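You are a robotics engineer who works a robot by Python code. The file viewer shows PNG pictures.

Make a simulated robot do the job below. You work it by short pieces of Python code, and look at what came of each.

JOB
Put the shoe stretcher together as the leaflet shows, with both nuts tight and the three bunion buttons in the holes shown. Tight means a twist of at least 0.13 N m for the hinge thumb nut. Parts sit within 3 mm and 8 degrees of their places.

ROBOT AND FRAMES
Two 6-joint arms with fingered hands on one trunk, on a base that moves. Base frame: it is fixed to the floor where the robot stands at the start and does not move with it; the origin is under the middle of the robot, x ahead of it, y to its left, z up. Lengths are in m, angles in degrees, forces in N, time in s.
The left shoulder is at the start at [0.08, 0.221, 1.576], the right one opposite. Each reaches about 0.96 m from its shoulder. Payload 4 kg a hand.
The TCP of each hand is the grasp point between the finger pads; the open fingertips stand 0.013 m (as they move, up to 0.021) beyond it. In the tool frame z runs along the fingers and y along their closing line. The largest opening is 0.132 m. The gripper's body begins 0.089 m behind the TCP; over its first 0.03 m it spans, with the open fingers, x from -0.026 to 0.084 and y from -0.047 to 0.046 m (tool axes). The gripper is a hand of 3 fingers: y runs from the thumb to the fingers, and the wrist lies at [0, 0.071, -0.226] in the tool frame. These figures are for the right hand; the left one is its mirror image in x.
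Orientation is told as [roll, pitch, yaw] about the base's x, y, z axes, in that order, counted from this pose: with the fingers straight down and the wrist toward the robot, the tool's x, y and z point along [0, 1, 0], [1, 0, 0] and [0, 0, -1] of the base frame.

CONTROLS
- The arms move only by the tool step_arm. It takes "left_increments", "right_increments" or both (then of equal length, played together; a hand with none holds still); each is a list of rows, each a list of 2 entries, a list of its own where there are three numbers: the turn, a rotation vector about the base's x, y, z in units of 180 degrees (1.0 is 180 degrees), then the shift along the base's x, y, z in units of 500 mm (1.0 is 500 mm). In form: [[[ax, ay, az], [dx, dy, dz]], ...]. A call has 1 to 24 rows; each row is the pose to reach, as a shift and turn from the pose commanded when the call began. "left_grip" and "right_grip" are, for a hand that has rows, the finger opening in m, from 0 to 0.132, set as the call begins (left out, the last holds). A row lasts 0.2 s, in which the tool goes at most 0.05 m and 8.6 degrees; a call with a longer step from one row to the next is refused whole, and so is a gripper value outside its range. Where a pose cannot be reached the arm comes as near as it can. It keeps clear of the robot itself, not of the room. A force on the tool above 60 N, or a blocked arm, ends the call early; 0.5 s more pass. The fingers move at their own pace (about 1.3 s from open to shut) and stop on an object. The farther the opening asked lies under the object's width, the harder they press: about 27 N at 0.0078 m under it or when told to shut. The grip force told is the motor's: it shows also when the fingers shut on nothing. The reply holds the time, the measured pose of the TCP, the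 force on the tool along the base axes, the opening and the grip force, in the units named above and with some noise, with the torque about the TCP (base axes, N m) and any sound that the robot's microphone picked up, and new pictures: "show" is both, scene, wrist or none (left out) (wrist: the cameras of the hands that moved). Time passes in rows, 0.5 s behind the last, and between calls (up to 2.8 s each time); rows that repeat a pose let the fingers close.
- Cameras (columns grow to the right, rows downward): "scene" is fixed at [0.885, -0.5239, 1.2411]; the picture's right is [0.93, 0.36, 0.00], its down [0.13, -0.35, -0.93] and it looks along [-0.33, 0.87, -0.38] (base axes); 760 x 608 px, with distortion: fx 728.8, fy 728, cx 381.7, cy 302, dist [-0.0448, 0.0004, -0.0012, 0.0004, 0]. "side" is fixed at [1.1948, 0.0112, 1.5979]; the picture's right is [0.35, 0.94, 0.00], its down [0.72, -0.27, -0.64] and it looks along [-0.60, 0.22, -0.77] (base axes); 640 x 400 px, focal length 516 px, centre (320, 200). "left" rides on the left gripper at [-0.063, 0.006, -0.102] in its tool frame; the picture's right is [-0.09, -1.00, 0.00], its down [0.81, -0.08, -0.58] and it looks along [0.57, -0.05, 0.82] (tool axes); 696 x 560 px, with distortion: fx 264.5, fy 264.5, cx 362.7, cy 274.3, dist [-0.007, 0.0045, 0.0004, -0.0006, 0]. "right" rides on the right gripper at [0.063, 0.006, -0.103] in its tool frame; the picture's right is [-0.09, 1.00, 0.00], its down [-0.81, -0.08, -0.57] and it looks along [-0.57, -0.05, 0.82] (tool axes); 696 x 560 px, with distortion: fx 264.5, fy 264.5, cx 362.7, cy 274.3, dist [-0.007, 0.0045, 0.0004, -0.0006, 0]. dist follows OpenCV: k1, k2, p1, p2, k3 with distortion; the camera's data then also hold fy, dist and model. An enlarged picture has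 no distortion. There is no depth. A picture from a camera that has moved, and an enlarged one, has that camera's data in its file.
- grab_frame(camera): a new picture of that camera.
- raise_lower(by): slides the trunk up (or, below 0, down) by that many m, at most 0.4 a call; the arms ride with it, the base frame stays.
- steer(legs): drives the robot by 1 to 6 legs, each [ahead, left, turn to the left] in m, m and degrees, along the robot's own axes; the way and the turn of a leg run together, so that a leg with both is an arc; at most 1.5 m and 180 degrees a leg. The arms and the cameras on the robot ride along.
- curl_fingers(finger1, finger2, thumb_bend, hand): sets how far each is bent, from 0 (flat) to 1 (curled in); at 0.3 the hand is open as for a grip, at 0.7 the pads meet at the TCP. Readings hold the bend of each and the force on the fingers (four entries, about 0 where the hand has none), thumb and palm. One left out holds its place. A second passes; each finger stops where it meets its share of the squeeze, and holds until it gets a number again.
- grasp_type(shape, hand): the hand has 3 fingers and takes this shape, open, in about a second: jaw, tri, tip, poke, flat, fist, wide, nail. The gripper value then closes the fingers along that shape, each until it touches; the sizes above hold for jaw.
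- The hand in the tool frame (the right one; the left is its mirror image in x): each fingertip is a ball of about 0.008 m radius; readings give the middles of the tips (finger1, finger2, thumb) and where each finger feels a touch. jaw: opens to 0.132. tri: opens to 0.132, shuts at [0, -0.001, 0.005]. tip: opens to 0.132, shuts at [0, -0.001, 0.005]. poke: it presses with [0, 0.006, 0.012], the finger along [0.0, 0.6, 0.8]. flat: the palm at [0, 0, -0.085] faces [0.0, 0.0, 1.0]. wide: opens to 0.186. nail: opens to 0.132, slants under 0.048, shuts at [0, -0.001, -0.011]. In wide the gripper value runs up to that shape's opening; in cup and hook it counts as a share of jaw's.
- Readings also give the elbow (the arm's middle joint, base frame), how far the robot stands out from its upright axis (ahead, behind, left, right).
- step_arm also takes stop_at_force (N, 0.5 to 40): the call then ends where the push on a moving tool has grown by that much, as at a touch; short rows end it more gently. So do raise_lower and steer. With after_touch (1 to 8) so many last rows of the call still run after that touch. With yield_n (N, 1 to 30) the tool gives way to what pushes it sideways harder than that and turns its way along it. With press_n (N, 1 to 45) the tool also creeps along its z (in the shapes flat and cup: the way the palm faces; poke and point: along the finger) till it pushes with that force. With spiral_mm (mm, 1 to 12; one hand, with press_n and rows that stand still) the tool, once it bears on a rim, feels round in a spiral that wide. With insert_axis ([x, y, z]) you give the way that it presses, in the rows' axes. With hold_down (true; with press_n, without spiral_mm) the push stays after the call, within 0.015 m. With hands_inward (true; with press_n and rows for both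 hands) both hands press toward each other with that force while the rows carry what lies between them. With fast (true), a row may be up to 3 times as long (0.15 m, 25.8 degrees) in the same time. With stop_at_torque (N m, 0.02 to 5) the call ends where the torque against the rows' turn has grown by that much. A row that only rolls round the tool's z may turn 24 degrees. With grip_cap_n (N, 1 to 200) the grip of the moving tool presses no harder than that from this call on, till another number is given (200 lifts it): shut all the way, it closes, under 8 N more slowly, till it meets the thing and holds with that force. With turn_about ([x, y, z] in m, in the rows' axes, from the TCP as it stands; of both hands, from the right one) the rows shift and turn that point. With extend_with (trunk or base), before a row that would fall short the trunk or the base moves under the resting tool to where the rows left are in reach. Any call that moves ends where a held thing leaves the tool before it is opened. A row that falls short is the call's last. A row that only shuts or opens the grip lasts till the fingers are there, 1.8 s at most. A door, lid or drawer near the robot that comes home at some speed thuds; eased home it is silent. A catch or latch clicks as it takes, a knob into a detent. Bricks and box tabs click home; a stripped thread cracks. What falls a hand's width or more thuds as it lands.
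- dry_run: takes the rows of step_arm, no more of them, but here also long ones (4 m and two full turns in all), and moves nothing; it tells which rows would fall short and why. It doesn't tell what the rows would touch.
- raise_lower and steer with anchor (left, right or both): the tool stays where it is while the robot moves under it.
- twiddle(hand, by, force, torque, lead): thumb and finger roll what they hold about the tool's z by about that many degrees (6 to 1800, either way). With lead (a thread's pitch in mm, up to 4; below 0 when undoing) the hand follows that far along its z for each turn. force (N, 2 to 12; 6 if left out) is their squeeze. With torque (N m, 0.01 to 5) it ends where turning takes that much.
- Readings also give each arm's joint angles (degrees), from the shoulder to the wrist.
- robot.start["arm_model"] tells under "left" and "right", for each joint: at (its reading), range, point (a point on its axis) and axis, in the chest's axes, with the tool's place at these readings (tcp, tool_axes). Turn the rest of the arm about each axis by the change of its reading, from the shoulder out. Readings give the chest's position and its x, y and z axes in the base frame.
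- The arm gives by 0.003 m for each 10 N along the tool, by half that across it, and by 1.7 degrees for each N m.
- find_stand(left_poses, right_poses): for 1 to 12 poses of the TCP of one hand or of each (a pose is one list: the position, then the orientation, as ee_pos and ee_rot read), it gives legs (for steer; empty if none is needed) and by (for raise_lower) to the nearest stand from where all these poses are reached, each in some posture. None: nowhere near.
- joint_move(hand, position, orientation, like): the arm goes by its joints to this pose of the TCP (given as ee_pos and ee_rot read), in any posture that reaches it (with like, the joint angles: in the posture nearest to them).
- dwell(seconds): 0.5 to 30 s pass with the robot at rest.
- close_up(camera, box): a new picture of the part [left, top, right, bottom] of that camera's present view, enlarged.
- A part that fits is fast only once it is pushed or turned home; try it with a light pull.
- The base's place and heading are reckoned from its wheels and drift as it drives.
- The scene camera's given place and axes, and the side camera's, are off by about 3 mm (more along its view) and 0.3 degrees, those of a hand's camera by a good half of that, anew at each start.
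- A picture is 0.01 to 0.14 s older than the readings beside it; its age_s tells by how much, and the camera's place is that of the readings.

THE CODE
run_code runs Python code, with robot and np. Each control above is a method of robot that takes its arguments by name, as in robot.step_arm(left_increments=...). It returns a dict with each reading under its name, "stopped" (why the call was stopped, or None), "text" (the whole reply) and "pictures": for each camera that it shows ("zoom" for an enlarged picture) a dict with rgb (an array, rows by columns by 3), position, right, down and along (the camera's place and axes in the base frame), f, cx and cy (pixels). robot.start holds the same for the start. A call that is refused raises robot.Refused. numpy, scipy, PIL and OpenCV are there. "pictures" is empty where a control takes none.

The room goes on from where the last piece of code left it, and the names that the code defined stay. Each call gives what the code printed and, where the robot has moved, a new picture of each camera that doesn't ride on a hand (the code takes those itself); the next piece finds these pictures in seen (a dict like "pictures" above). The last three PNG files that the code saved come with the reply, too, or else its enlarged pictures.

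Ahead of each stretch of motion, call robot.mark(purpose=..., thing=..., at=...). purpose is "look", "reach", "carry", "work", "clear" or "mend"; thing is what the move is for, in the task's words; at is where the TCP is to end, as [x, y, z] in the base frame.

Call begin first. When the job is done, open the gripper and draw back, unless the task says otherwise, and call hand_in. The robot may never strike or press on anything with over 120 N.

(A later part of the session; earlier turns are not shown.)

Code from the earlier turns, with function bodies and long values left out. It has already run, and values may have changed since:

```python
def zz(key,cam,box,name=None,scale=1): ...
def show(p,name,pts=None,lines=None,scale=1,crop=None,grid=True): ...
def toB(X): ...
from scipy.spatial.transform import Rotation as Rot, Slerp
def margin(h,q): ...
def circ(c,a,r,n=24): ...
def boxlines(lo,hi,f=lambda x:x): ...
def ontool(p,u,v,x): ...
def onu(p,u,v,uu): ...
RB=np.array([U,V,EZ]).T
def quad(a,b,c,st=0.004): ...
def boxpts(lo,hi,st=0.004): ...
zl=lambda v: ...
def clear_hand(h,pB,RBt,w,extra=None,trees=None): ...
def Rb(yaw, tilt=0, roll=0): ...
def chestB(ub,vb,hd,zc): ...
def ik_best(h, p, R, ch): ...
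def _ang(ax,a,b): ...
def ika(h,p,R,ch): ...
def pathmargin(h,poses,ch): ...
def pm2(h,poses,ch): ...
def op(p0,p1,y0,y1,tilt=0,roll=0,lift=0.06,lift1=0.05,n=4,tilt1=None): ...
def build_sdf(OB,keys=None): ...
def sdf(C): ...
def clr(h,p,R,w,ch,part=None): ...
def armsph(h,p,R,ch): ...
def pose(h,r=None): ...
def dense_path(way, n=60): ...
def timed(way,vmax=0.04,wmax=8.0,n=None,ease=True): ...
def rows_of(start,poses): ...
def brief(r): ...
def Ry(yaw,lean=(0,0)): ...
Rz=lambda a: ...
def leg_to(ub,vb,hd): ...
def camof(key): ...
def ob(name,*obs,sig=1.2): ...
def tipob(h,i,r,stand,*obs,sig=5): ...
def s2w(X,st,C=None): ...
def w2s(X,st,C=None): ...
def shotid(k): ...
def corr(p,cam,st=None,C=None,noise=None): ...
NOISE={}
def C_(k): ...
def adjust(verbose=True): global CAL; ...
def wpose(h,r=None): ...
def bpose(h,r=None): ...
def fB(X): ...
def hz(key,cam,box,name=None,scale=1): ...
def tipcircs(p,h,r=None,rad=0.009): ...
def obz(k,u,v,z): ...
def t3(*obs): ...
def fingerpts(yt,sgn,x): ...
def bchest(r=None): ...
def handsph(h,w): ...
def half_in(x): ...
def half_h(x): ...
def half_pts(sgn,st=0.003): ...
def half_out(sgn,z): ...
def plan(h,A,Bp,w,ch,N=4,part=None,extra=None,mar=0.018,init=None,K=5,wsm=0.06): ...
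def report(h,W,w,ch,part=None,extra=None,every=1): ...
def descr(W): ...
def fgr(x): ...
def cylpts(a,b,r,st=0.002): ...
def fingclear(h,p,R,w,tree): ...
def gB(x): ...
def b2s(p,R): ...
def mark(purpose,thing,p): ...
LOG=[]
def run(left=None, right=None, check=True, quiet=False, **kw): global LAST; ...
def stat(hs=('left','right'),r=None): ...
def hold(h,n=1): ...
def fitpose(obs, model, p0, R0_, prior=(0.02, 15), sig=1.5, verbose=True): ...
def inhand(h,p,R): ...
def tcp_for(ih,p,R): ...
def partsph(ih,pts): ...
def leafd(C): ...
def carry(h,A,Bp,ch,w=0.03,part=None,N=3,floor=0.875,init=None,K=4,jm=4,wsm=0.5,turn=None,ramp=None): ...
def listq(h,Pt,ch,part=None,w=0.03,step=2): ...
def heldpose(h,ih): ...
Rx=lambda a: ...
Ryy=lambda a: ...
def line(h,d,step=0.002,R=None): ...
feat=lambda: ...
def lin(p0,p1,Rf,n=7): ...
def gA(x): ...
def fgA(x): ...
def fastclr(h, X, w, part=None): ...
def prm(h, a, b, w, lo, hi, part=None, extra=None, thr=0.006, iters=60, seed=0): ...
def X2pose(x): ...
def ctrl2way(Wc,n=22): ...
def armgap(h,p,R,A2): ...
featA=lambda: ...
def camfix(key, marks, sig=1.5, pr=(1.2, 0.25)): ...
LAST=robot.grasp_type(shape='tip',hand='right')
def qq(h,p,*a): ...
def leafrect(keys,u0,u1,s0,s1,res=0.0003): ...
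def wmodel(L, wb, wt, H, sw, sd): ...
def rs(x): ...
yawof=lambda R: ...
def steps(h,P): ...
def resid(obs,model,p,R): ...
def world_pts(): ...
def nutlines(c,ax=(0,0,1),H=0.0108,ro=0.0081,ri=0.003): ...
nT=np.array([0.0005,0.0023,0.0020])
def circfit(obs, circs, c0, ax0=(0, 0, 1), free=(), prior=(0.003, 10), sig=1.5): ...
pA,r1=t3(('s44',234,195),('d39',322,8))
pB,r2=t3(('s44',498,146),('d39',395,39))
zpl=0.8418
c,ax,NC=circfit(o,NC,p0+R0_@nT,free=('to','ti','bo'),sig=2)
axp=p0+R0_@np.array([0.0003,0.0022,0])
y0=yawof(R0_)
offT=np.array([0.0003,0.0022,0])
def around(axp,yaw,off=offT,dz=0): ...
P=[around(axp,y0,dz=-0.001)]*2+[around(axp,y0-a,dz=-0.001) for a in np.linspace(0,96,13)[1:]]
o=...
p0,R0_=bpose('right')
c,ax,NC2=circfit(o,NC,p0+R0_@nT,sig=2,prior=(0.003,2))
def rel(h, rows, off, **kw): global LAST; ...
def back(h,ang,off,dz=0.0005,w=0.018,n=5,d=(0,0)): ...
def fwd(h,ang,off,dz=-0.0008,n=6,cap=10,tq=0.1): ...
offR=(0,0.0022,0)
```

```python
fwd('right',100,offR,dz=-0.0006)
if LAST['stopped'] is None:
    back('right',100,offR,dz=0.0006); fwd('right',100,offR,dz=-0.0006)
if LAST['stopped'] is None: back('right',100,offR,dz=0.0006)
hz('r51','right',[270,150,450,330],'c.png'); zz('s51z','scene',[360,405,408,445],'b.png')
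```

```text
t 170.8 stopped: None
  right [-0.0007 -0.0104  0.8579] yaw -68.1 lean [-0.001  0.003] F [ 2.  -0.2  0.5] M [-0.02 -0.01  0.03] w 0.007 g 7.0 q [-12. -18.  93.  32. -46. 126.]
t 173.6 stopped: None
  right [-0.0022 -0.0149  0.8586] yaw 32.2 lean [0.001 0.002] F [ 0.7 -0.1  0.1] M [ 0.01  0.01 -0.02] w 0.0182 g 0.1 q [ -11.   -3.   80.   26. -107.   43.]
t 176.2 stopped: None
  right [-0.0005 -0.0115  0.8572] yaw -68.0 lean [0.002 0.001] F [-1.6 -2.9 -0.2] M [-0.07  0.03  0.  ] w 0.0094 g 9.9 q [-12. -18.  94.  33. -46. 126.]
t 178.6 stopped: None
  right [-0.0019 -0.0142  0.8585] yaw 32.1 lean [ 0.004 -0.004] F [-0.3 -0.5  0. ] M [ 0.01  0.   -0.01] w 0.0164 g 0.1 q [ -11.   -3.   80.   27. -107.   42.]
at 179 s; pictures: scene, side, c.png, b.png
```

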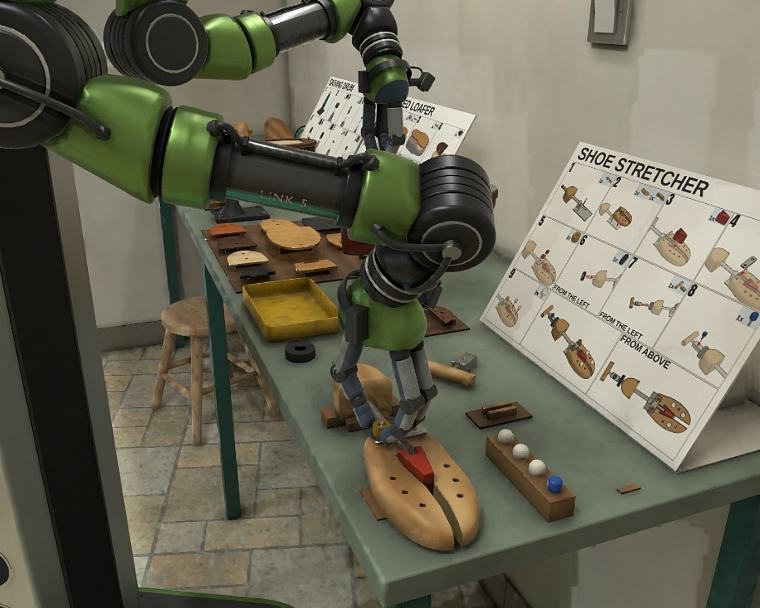

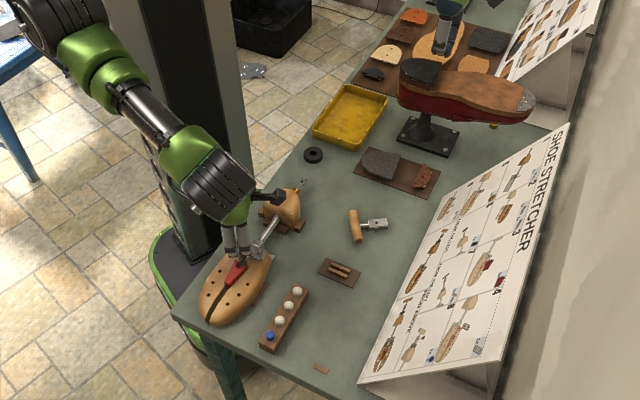

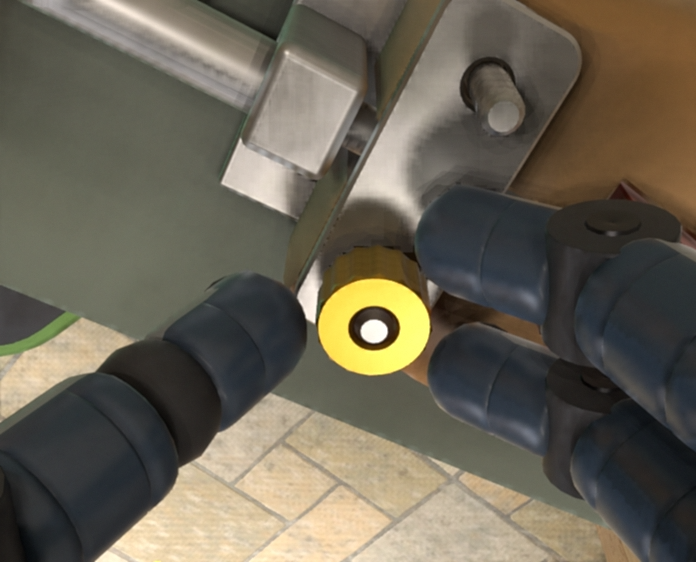

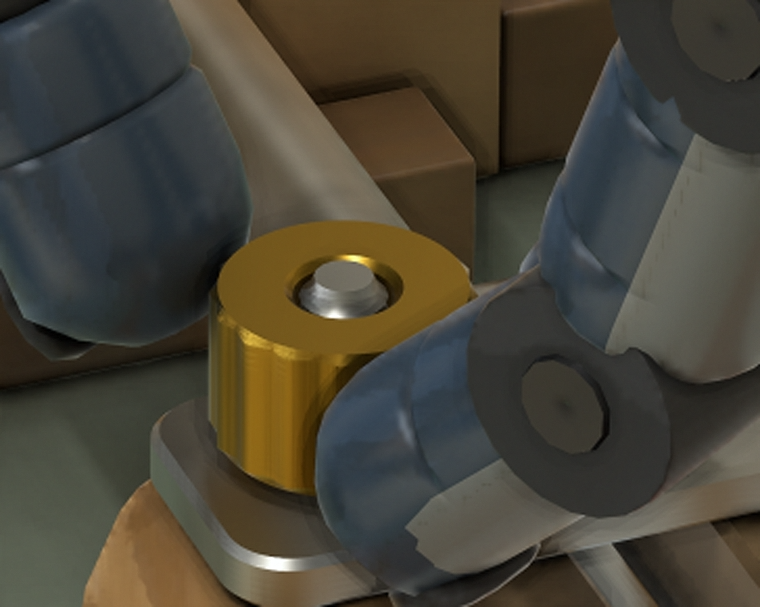

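```python
zz('s51','scene',[310,350,500,570],'a.png'); zz('d51','side',[185,170,325,335],'b.png'); zz('d51h','side',[250,170,320,240],'c.png')
print('nut top',obz('s51z',345,287,0.8552).round(4),'post top',obz('s51z',343,276,0.8561).round(4),'before',obz('s50z',351,293,0.8561).round(4))
p0,R0_=bpose('right'); c=obz('r51',373,327,p0[2]-0.0033); print('nut in tool',(R0_.T@(c-p0)).round(4),LAST['right_fingertips'])
```

```text
nut top [-0.0023 -0.0124  0.8552] post top [-0.0023 -0.0126  0.8561] before [-0.0001 -0.0129  0.8561]
nut in tool [0.0003 0.0012 0.0033] [[0.0124, 0.0161, 0.0062], [-0.0119, 0.0169, 0.005], [0.0, -0.0185, 0.0043]]
at 179 s; pictures: a.png, b.png, c.png
```

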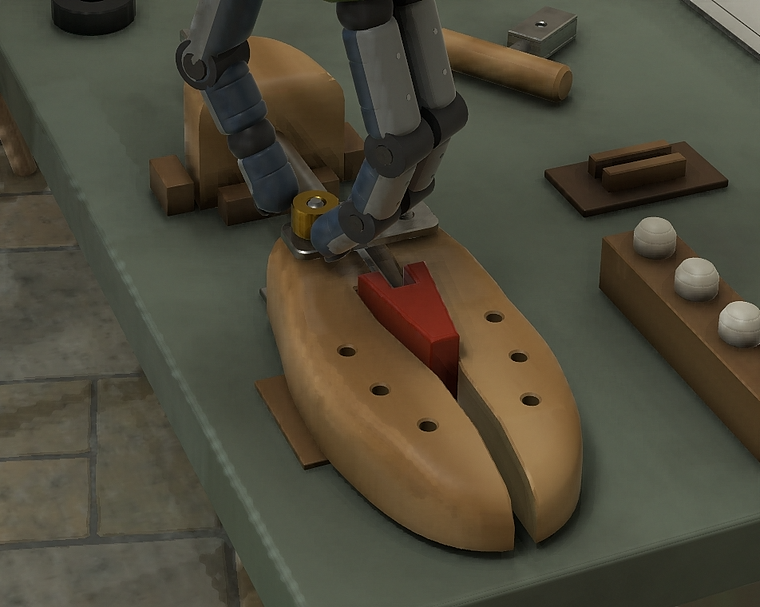

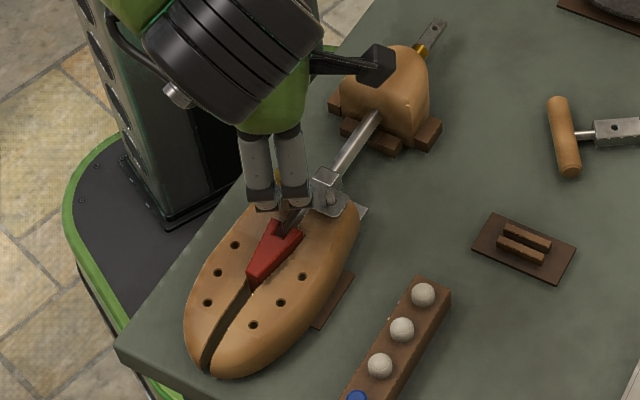

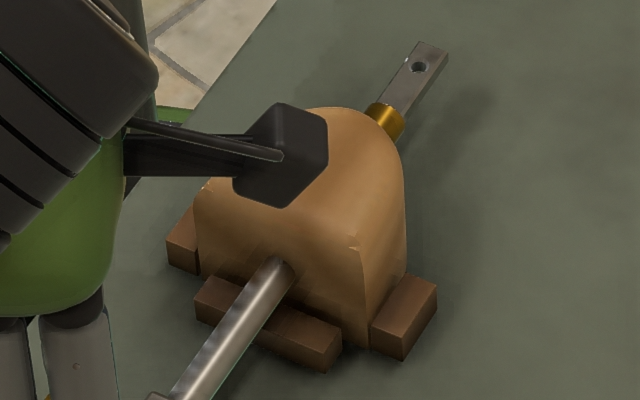

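```python
for i in range(3):
    fwd('right',100,offR,dz=-0.0005,n=10,cap=8)
    if LAST['stopped'] is not None: break
    back('right',100,offR,dz=0.0005,n=8,w=0.019)
hz('r52','right',[270,150,450,330],'c.png'); zz('s52z','scene',[360,405,408,445],'b.png')
```

```text
t 181.7 stopped: None
  right [-0.0004 -0.0101  0.8576] yaw -67.9 lean [-0.002 -0.001] F [-0.1  0.1  0.2] M [ 0.02 -0.01  0.03] w 0.0076 g 8.1 q [-12. -18.  94.  33. -46. 126.]
t 184.7 stopped: None
  right [-0.0017 -0.0139  0.8588] yaw 32.2 lean [0.008 0.001] F [0.2 0.8 0.1] M [-0.01 -0.01  0.03] w 0.0187 g 0.1 q [ -11.   -3.   80.   27. -107.   42.]
t 188.1 stopped: None
  right [-0.0006 -0.0108  0.8584] yaw -68.0 lean [0.    0.004] F [0.6 0.2 0.9] M [ 0.03 -0.01  0.03] w 0.0067 g 5.6 q [-12. -18.  94.  33. -47. 126.]
t 191.0 stopped: None
  right [-0.0017 -0.0139  0.8583] yaw 32.3 lean [ 0.005 -0.001] F [-0.6  0.4  0.4] M [ 0.02 -0.02  0.01] w 0.0183 g 0.0 q [ -11.   -3.   80.   27. -107.   42.]
t 194.8 stopped: None
  right [-0.0016 -0.0113  0.8588] yaw -67.9 lean [ 0.    -0.006] F [ 0.8 -0.9  0.4] M [-0.01 -0.03  0.01] w 0.0105 g 5.8 q [-12. -18.  94.  33. -46. 125.]
t 197.8 stopped: None
  right [-0.0008 -0.0141  0.8578] yaw 32.3 lean [0.003 0.002] F [0.5 0.4 0.3] M [-0.01 -0.01  0.04] w 0.0196 g 0.1 q [ -11.   -3.   80.   26. -107.   42.]
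at 198 s; pictures: scene, side, c.png, b.png
```

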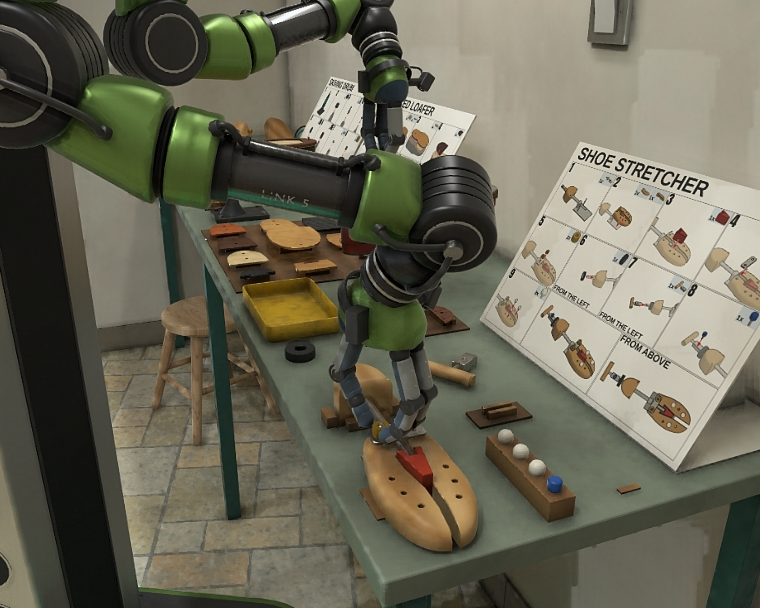

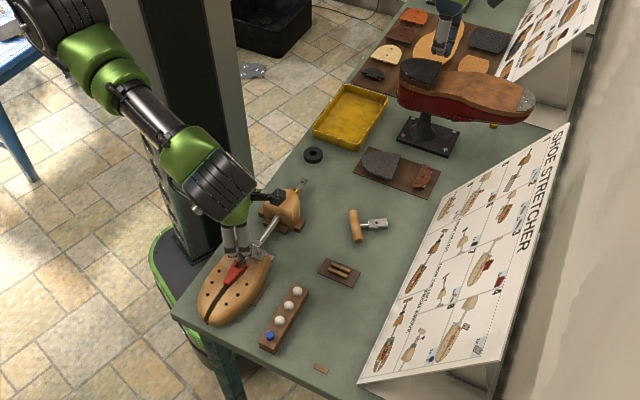

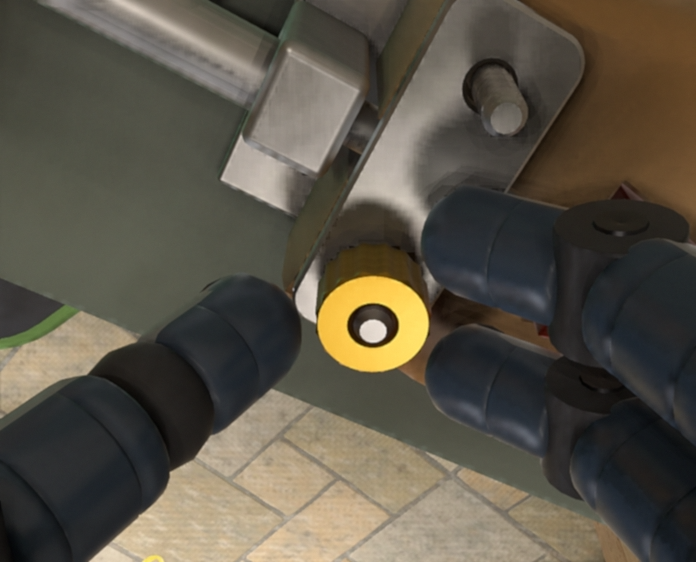

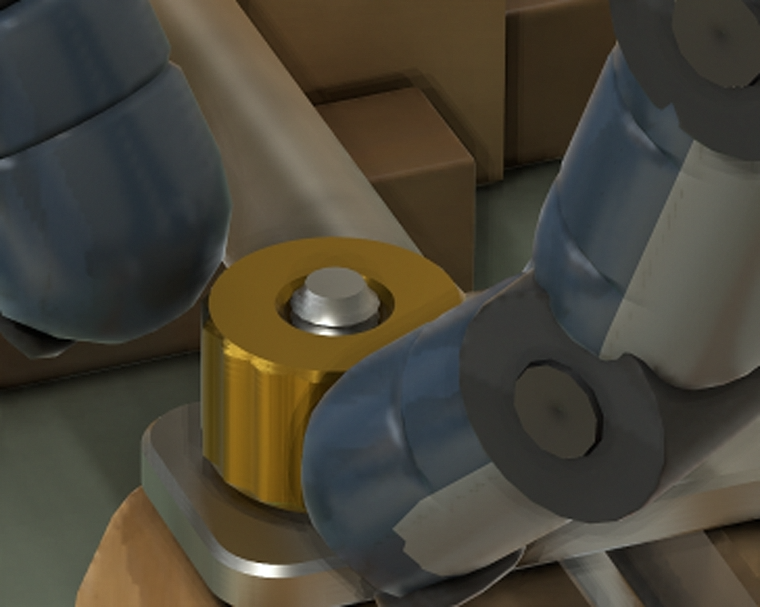

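```python
for i in range(4):
    fwd('right',100,offR,dz=-0.0006,n=10,cap=8,tq=0.08)
    if LAST['stopped'] is not None or LAST['right_moment'][2]>0.08: break
    back('right',100,offR,dz=0.0003,n=8,w=0.019)
hz('r53','right',[270,150,450,330],'c.png'); zz('s53z','scene',[360,405,408,445],'b.png')
```

```text
t 201.1 stopped: None
  right [-0.0008 -0.0129  0.858 ] yaw -68.0 lean [ 0.    -0.006] F [ 1.2  0.8 -0.3] M [-0.01 -0.01  0.  ] w 0.0109 g 7.5 q [-12. -18.  94.  33. -46. 125.]
t 204.1 stopped: None
  right [-0.0018 -0.014   0.8573] yaw 32.2 lean [-0.002 -0.003] F [-0.   0.7  0.1] M [ 0.01 -0.01  0.  ] w 0.0175 g 0.1 q [ -11.   -3.   80.   26. -107.   42.]
t 207.6 stopped: None
  right [-0.0011 -0.0097  0.8565] yaw -68.0 lean [-0.001 -0.006] F [-0.7  0.1 -0.8] M [-0.02  0.02  0.03] w 0.0074 g 8.1 q [-12. -18.  94.  33. -46. 125.]
t 210.7 stopped: None
  right [-0.0012 -0.0124  0.8577] yaw 32.0 lean [0.004 0.   ] F [-0.1 -0.4 -0.3] M [ 0.02 -0.03  0.03] w 0.0175 g 0.1 q [ -11.   -3.   80.   27. -107.   42.]
t 213.9 stopped: None
  right [-0.0006 -0.0108  0.8569] yaw -67.9 lean [-0.001 -0.002] F [ 1.5 -1.1  0.8] M [ 0.02 -0.02  0.04] w 0.0096 g 5.6 q [-12. -18.  93.  33. -46. 125.]
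t 216.9 stopped: None
  right [-0.001  -0.016   0.8584] yaw 32.1 lean [ 0.004 -0.004] F [-0.1 -0.2 -0.4] M [0.01 0.02 0.02] w 0.018 g 0.1 q [ -11.   -3.   80.   27. -107.   42.]
t 220.0 stopped: None
  right [-0.0015 -0.0106  0.8575] yaw -68.0 lean [ 0.001 -0.002] F [-1.  -1.5 -0.7] M [-0.02 -0.01  0.01] w 0.0067 g 7.6 q [-12. -18.  93.  33. -46. 125.]
t 223.2 stopped: None
  right [-0.0005 -0.0142  0.8564] yaw 32.3 lean [ 0.    -0.004] F [-0.9  0.2  0.3] M [-0.01  0.02  0.01] w 0.0194 g 0.1 q [ -11.   -3.   79.   26. -107.   42.]
at 223 s; pictures: scene, side, c.png, b.png
```

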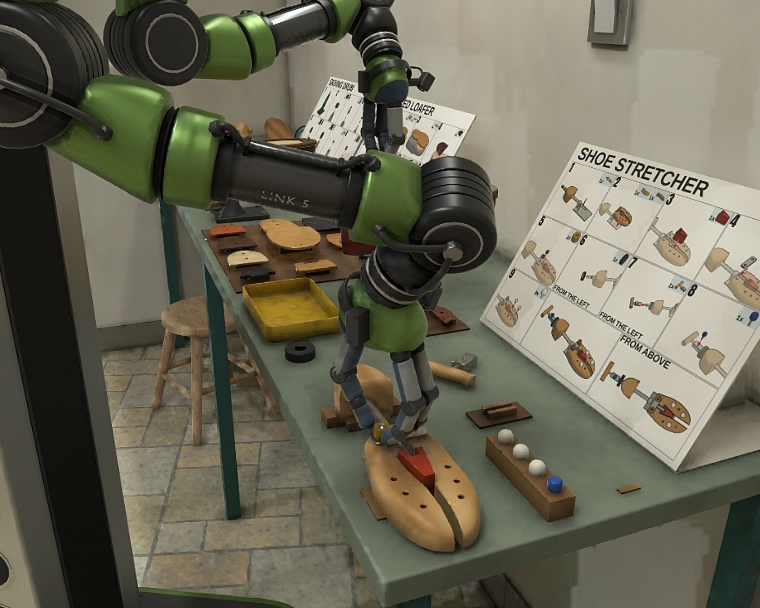

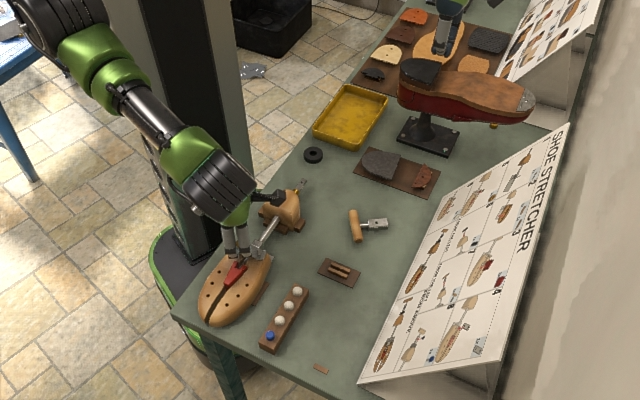

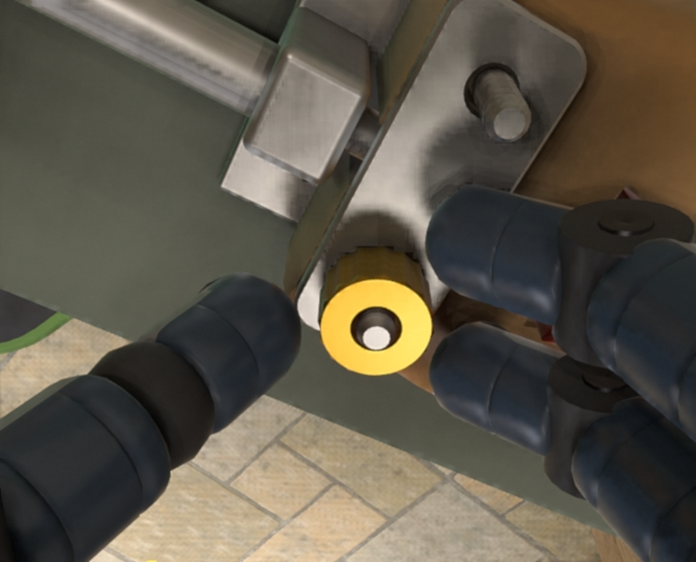

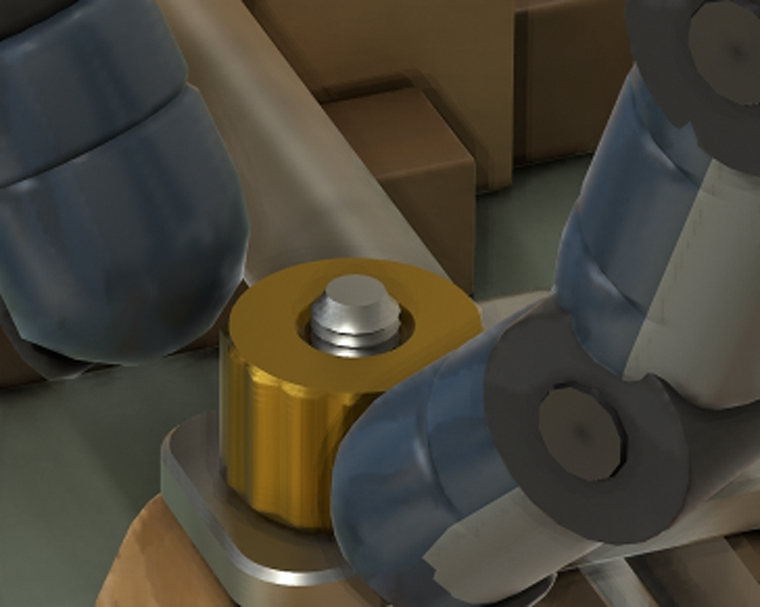

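```python
fwd('right',100,offR,dz=-0.0003,n=16,cap=11,tq=0.15)
print(LAST['right_fingertips'],LAST['right_finger forces'])
hz('r54','right',[270,150,450,330],'c.png'); zz('s54z','scene',[360,405,408,445],'b.png')
```

```text
t 227.5 stopped: None
  right [ 0.0015 -0.0118  0.8577] yaw -67.9 lean [-0.    -0.004] F [ 0.7 -1.2  0.1] M [-0.02  0.02  0.05] w 0.0084 g 7.4 q [-12. -18.  93.  33. -46. 125.]
[[0.0126, 0.0096, 0.0046], [-0.0122, 0.0114, 0.0041], [0.0004, -0.0134, 0.0044]] [4.9, 6.8, 0.0, 0.0, 6.2, 0.0]
at 227 s; pictures: scene, side, c.png, b.png
```

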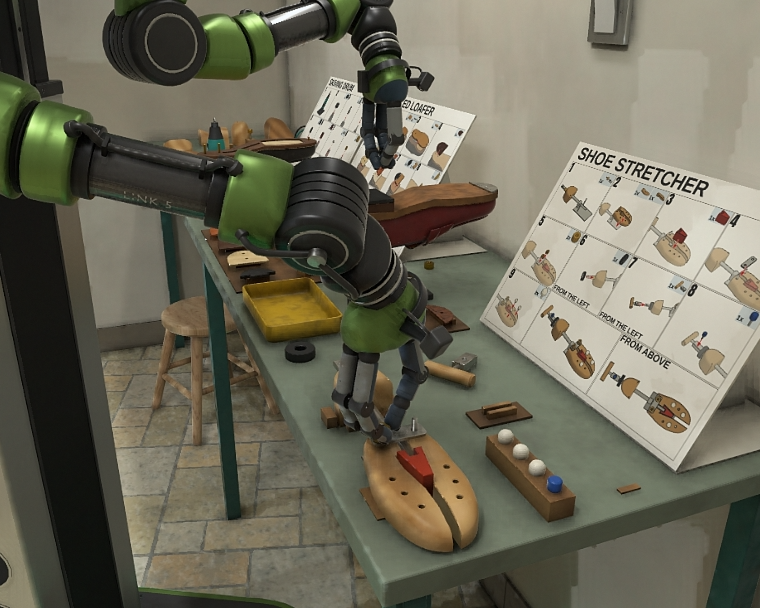

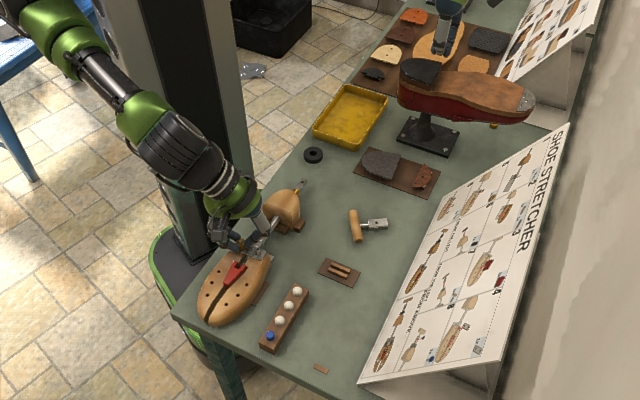

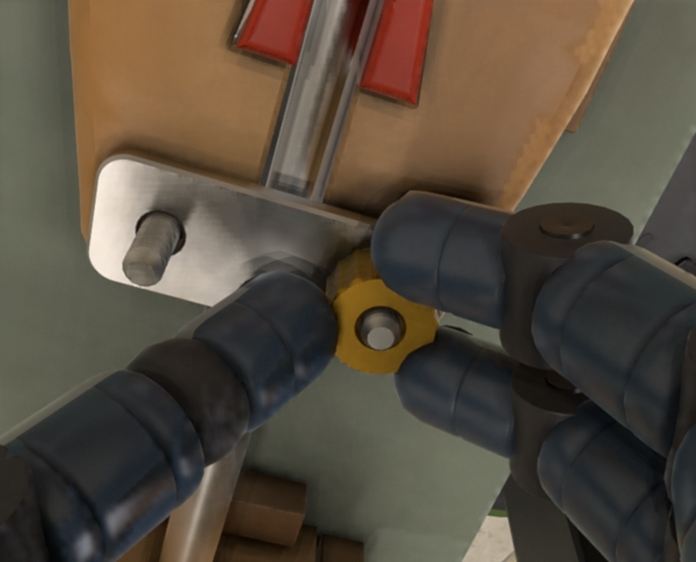

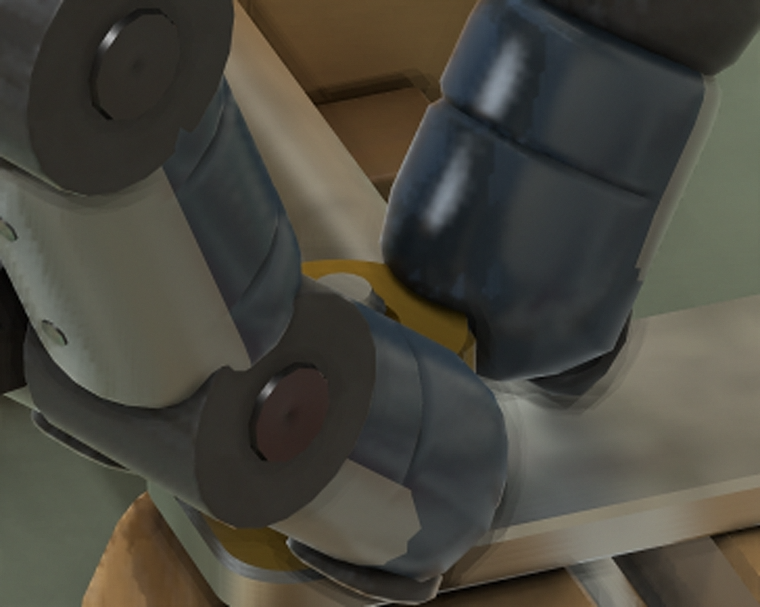

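```python
zz('s55','scene',[335,400,515,570],'a.png'); zz('d55','side',[170,240,310,335],'b.png'); zz('d55h','side',[250,170,320,240],'c.png')
print([ (r['time'],round(r['right_moment'][2],2)) for r in LOG[-22:]])
```

```text
[(162.5, 0.03), (165.9, 0.05), (168.2, 0.0), (170.8, 0.03), (173.6, -0.02), (176.2, 0.0), (178.6, -0.01), (181.7, 0.03), (184.7, 0.03), (188.1, 0.03), (191.0, 0.01), (194.8, 0.01), (197.8, 0.04), (201.1, 0.0), (204.1, 0.0), (207.6, 0.03), (210.7, 0.03), (213.9, 0.04), (216.9, 0.02), (220.0, 0.01), (223.2, 0.01), (227.5, 0.05)]
at 227 s; pictures: a.png, b.png, c.png
```

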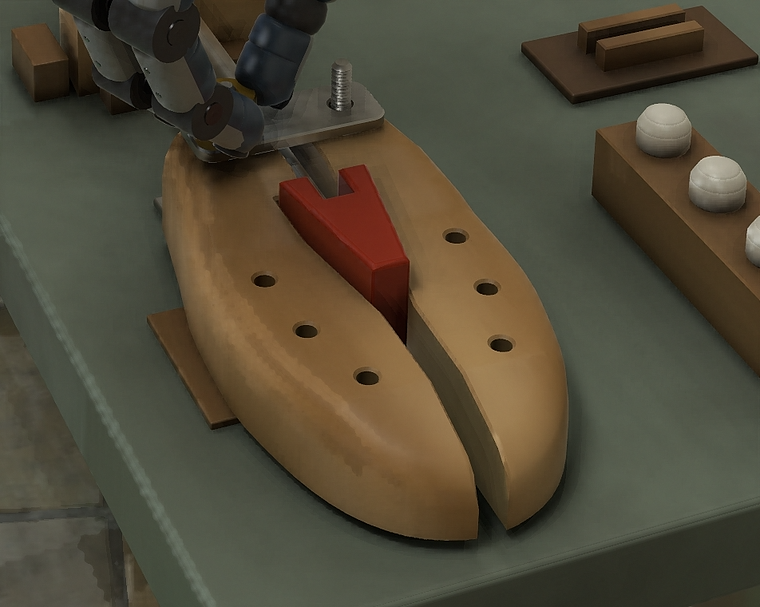

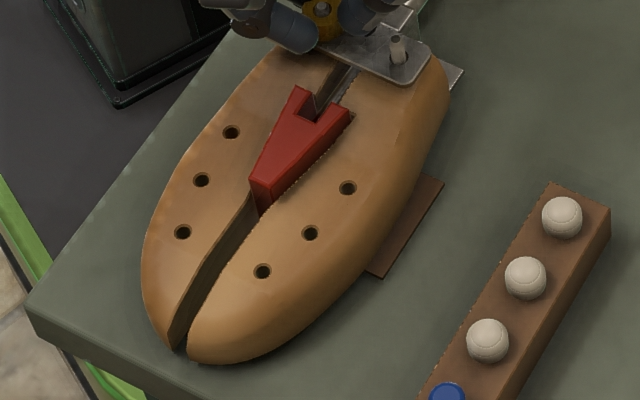

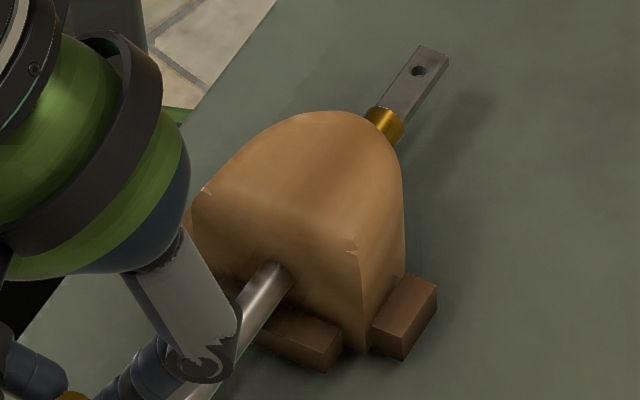

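```python
back('right',100,offR,dz=-0.0005,n=8,w=0.019)
zz('s56z','scene',[360,405,408,445],'a.png')
rel('right',[(0,(0,0,0))]*3+[(-100*t,(0,0,0)) for t in np.linspace(0,1,18)[1:]],offR,grip_cap_n=12,stop_at_torque=0.15,right_grip=0.0)
print(LAST['right_fingertips'],LAST['right_finger forces'])
hz('r56','right',[270,150,450,330],'c.png'); zz('s56y','scene',[360,405,408,445],'b.png')
```

```text
t 230.4 stopped: None
  right [-0.0009 -0.0146  0.8559] yaw 32.2 lean [0.002 0.003] F [ 0.3 -0.6 -0.7] M [-0.01  0.01 -0.03] w 0.0193 g 0.1 q [ -11.   -3.   79.   26. -107.   42.]
t 235.3 stopped: None
  right [ 0.0001 -0.0112  0.8568] yaw -67.8 lean [-0.001  0.003] F [ 1.3 -1.4 -0.1] M [-0.02  0.02  0.04] w 0.0091 g 8.9 q [-12. -18.  93.  33. -47. 125.]
[[0.0117, 0.0111, 0.0048], [-0.0116, 0.0107, 0.0053], [-0.0002, -0.0125, 0.0032]] [5.2, 5.3, 0.0, 0.0, 6.4, 0.1]
at 235 s; pictures: scene, side, a.png, c.png, b.png
```

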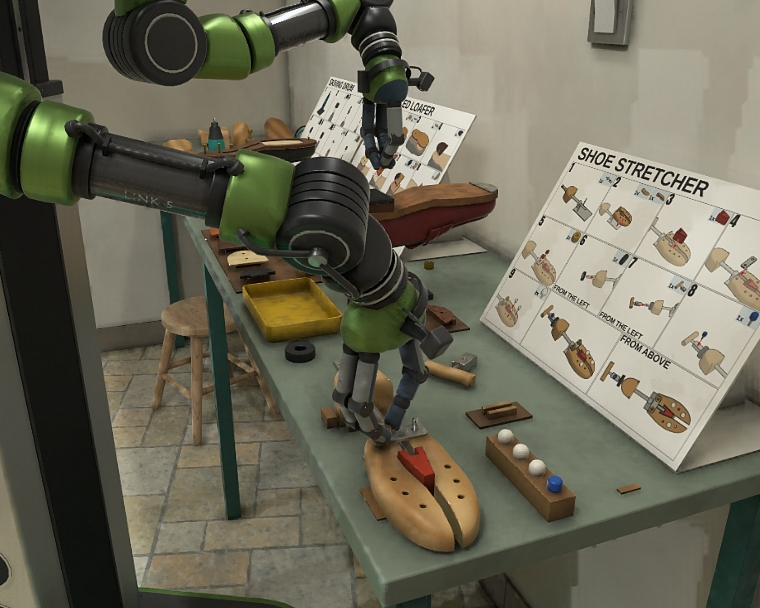

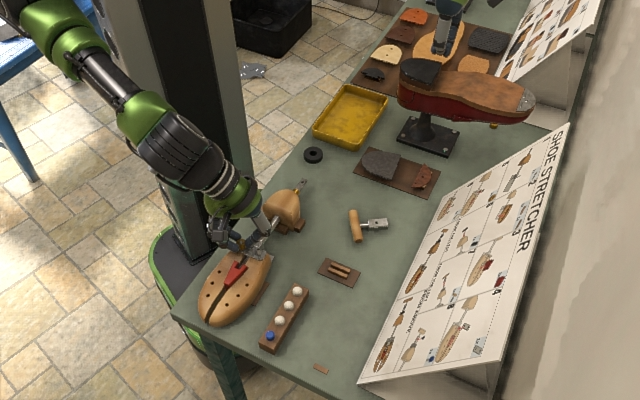

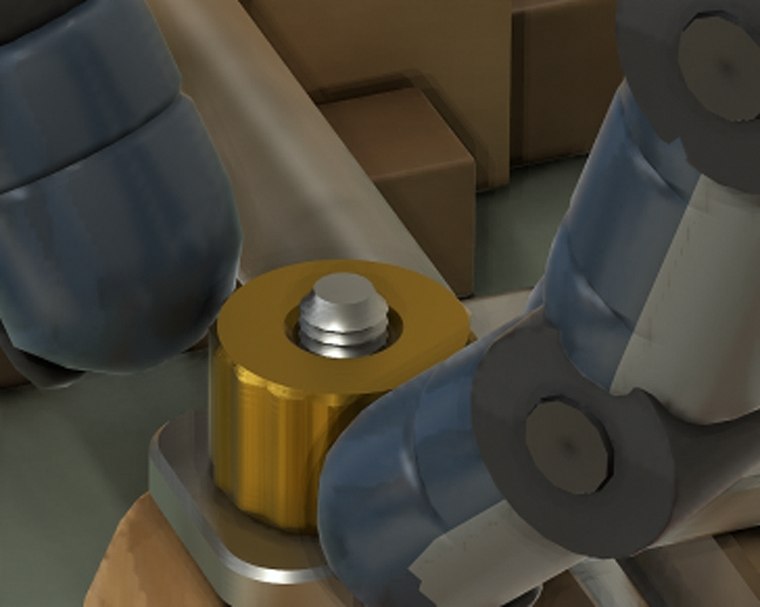

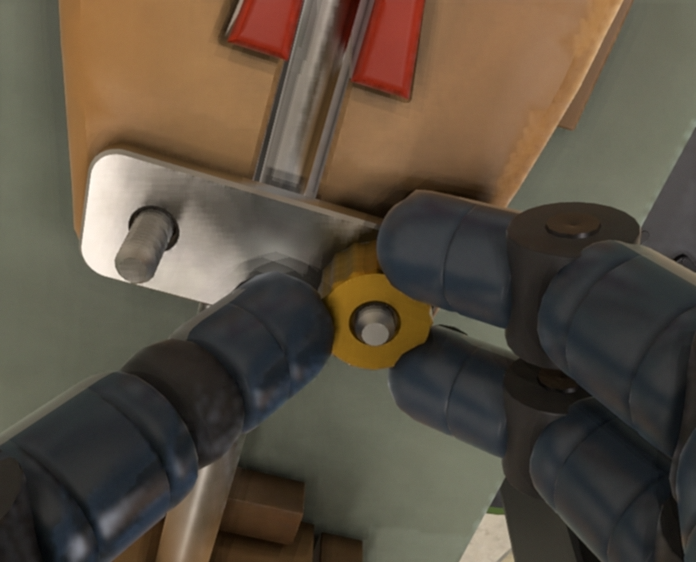

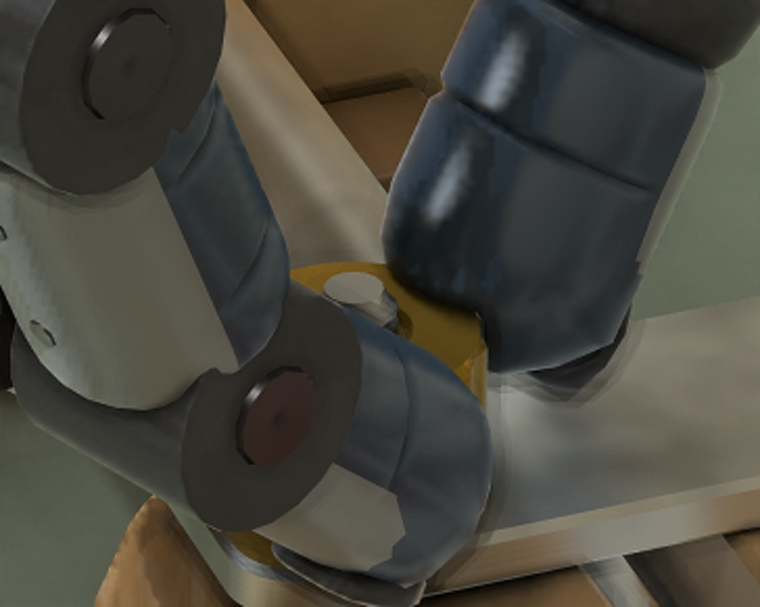

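```python
back('right',100,offR,dz=0.0,n=8,w=0.019)
zz('s57z','scene',[360,405,408,445],'a.png')
rel('right',[(0,(0,0,0))]*3+[(-100*t,(0,0,0)) for t in np.linspace(0,1,15)[1:]],offR,grip_cap_n=14,stop_at_torque=0.15,right_grip=0.0)
print(LAST['right_fingertips'],LAST['right_finger forces'])
hz('r57','right',[270,150,450,330],'c.png'); zz('s57y','scene',[360,405,408,445],'b.png')
```

```text
t 238.2 stopped: None
  right [-0.0008 -0.0155  0.8563] yaw 31.9 lean [0.007 0.002] F [ 0.6 -0.2  0.2] M [ 0.01  0.   -0.02] w 0.0193 g 0.1 q [ -11.   -3.   79.   27. -107.   42.]
t 242.8 stopped: None
  right [ 0.0016 -0.0098  0.858 ] yaw -68.1 lean [ 0.004 -0.006] F [ 1.9 -0.9  3.8] M [ 0.01 -0.01  0.11] w 0.008 g 14.1 q [-12. -18.  93.  34. -46. 125.]
[[0.0118, 0.0079, 0.0036], [-0.0113, 0.0135, 0.0044], [-0.0004, -0.0091, 0.0017]] [10.2, 9.7, 0.0, 0.1, 12.0, 0.0]
at 243 s; pictures: scene, side, a.png, c.png, b.png
```

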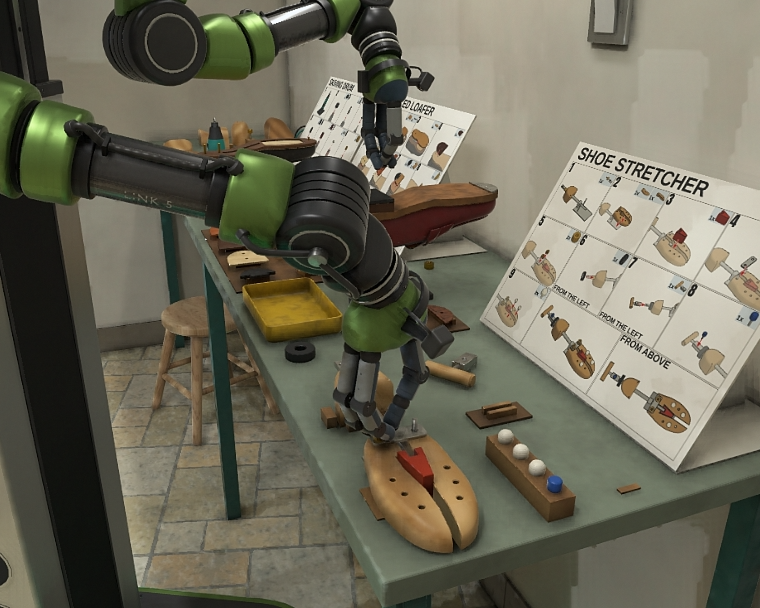

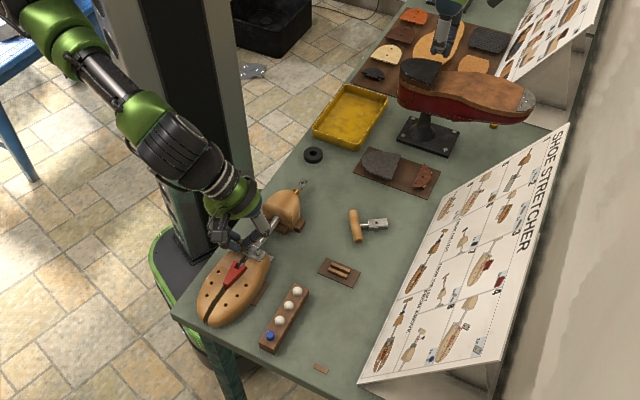

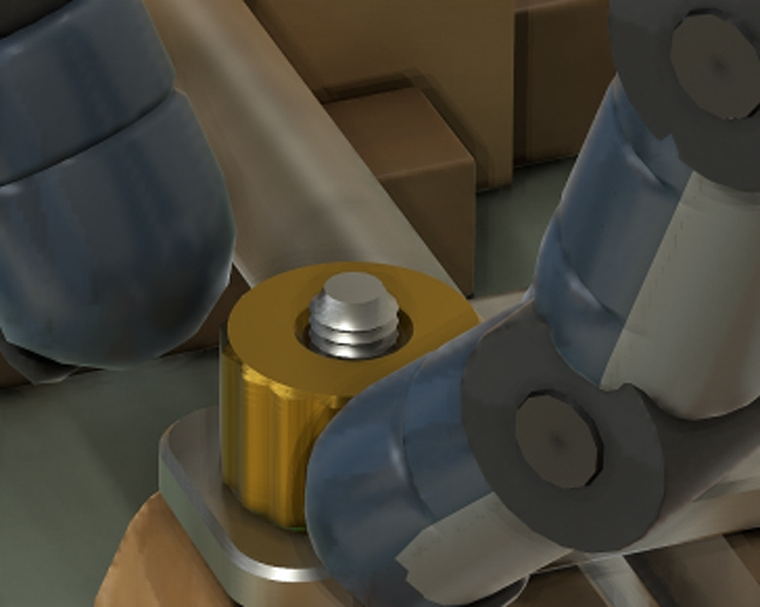

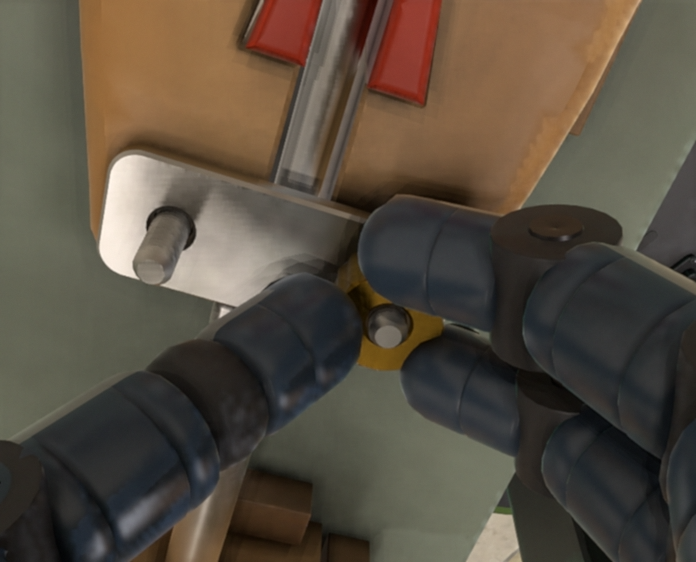

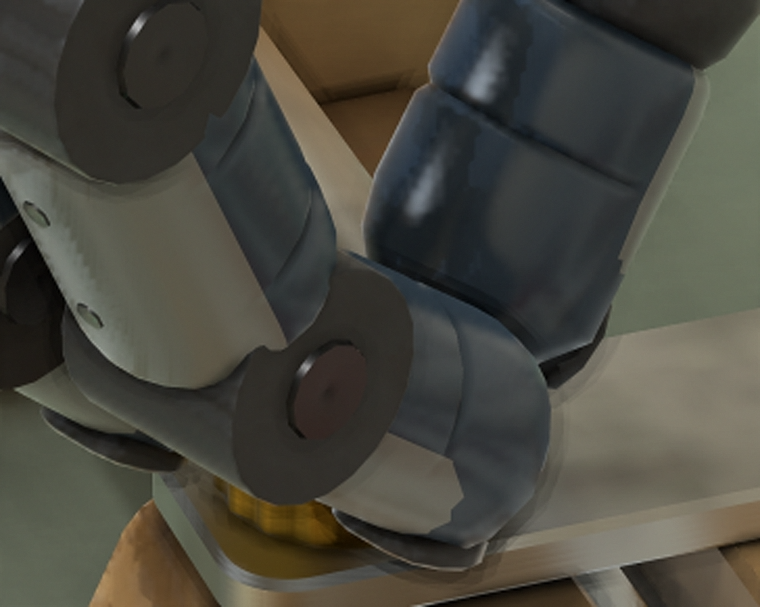

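```python
def rel2(h,Rs,ds,off,**kw):
    global LAST
    P,R=wpose(h); ta=(R@np.array(off)).tolist(); R0b=bpose(h)[1]; inc=[]
    for Rt,d in zip(Rs,ds):
        rv=RB@Rot.from_matrix(Rt@R0b.T).as_rotvec(); inc.append([(rv/np.pi).tolist(),((RB@np.array(d,float))/0.5).tolist()])
    LAST=robot.step_arm(**{h+'_increments':inc},turn_about=ta,**kw); LOG.append(LAST); stat([h]); return LAST
R0_=bpose('right')[1]; y0=yawof(R0_); ts=np.linspace(0,1,11)
Rs=[R0_]+[Rb(y0+(12-y0)*t,0,-4*max(0,(t-0.4)/0.6)) for t in ts[1:]]; ds=[(0,0,0)]+[(0,0,-0.002*max(0,(t-0.5)/0.5)) for t in ts[1:]]
rel2('right',Rs,ds,(0,0.0022,0.005),right_grip=0.02,stop_at_force=4)
print(LAST['right_fingertips'],LAST['right_finger forces'])
hz('r58','right',[270,150,450,330],'c.png'); zz('s58z','scene',[360,405,408,445]); zz('d58','side',[215,225,275,270])
for k,f in(('s58z','a.png'),('d58','b.png')):
    T,cs=tipcircs(C_(k),'right',rad=0.0083); show(C_(k),f,lines=cs)
print([toB(t).round(4) for t in T])
```

```text
t 249.9 stopped: None
  right [-0.0027 -0.0145  0.8534] yaw 12.1 lean [-0.072 -0.014] F [0.9 0.4 0.2] M [-0.03  0.01  0.  ] w 0.0207 g 0.1 q [-11.  -7.  84.  31. -95.  59.]
[[0.0122, 0.0185, 0.0052], [-0.0122, 0.0183, 0.0051], [-0.0002, -0.019, 0.0037]] [0.2, 0.1, 0.0, 0.0, 0.0, 0.1]
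[array([0.0132, 0.0013, 0.8496]), array([ 0.018 , -0.0226,  0.8497]), array([-0.0209, -0.0186,  0.8483])]
at 251 s; pictures: scene, side, c.png, a.png, b.png
```

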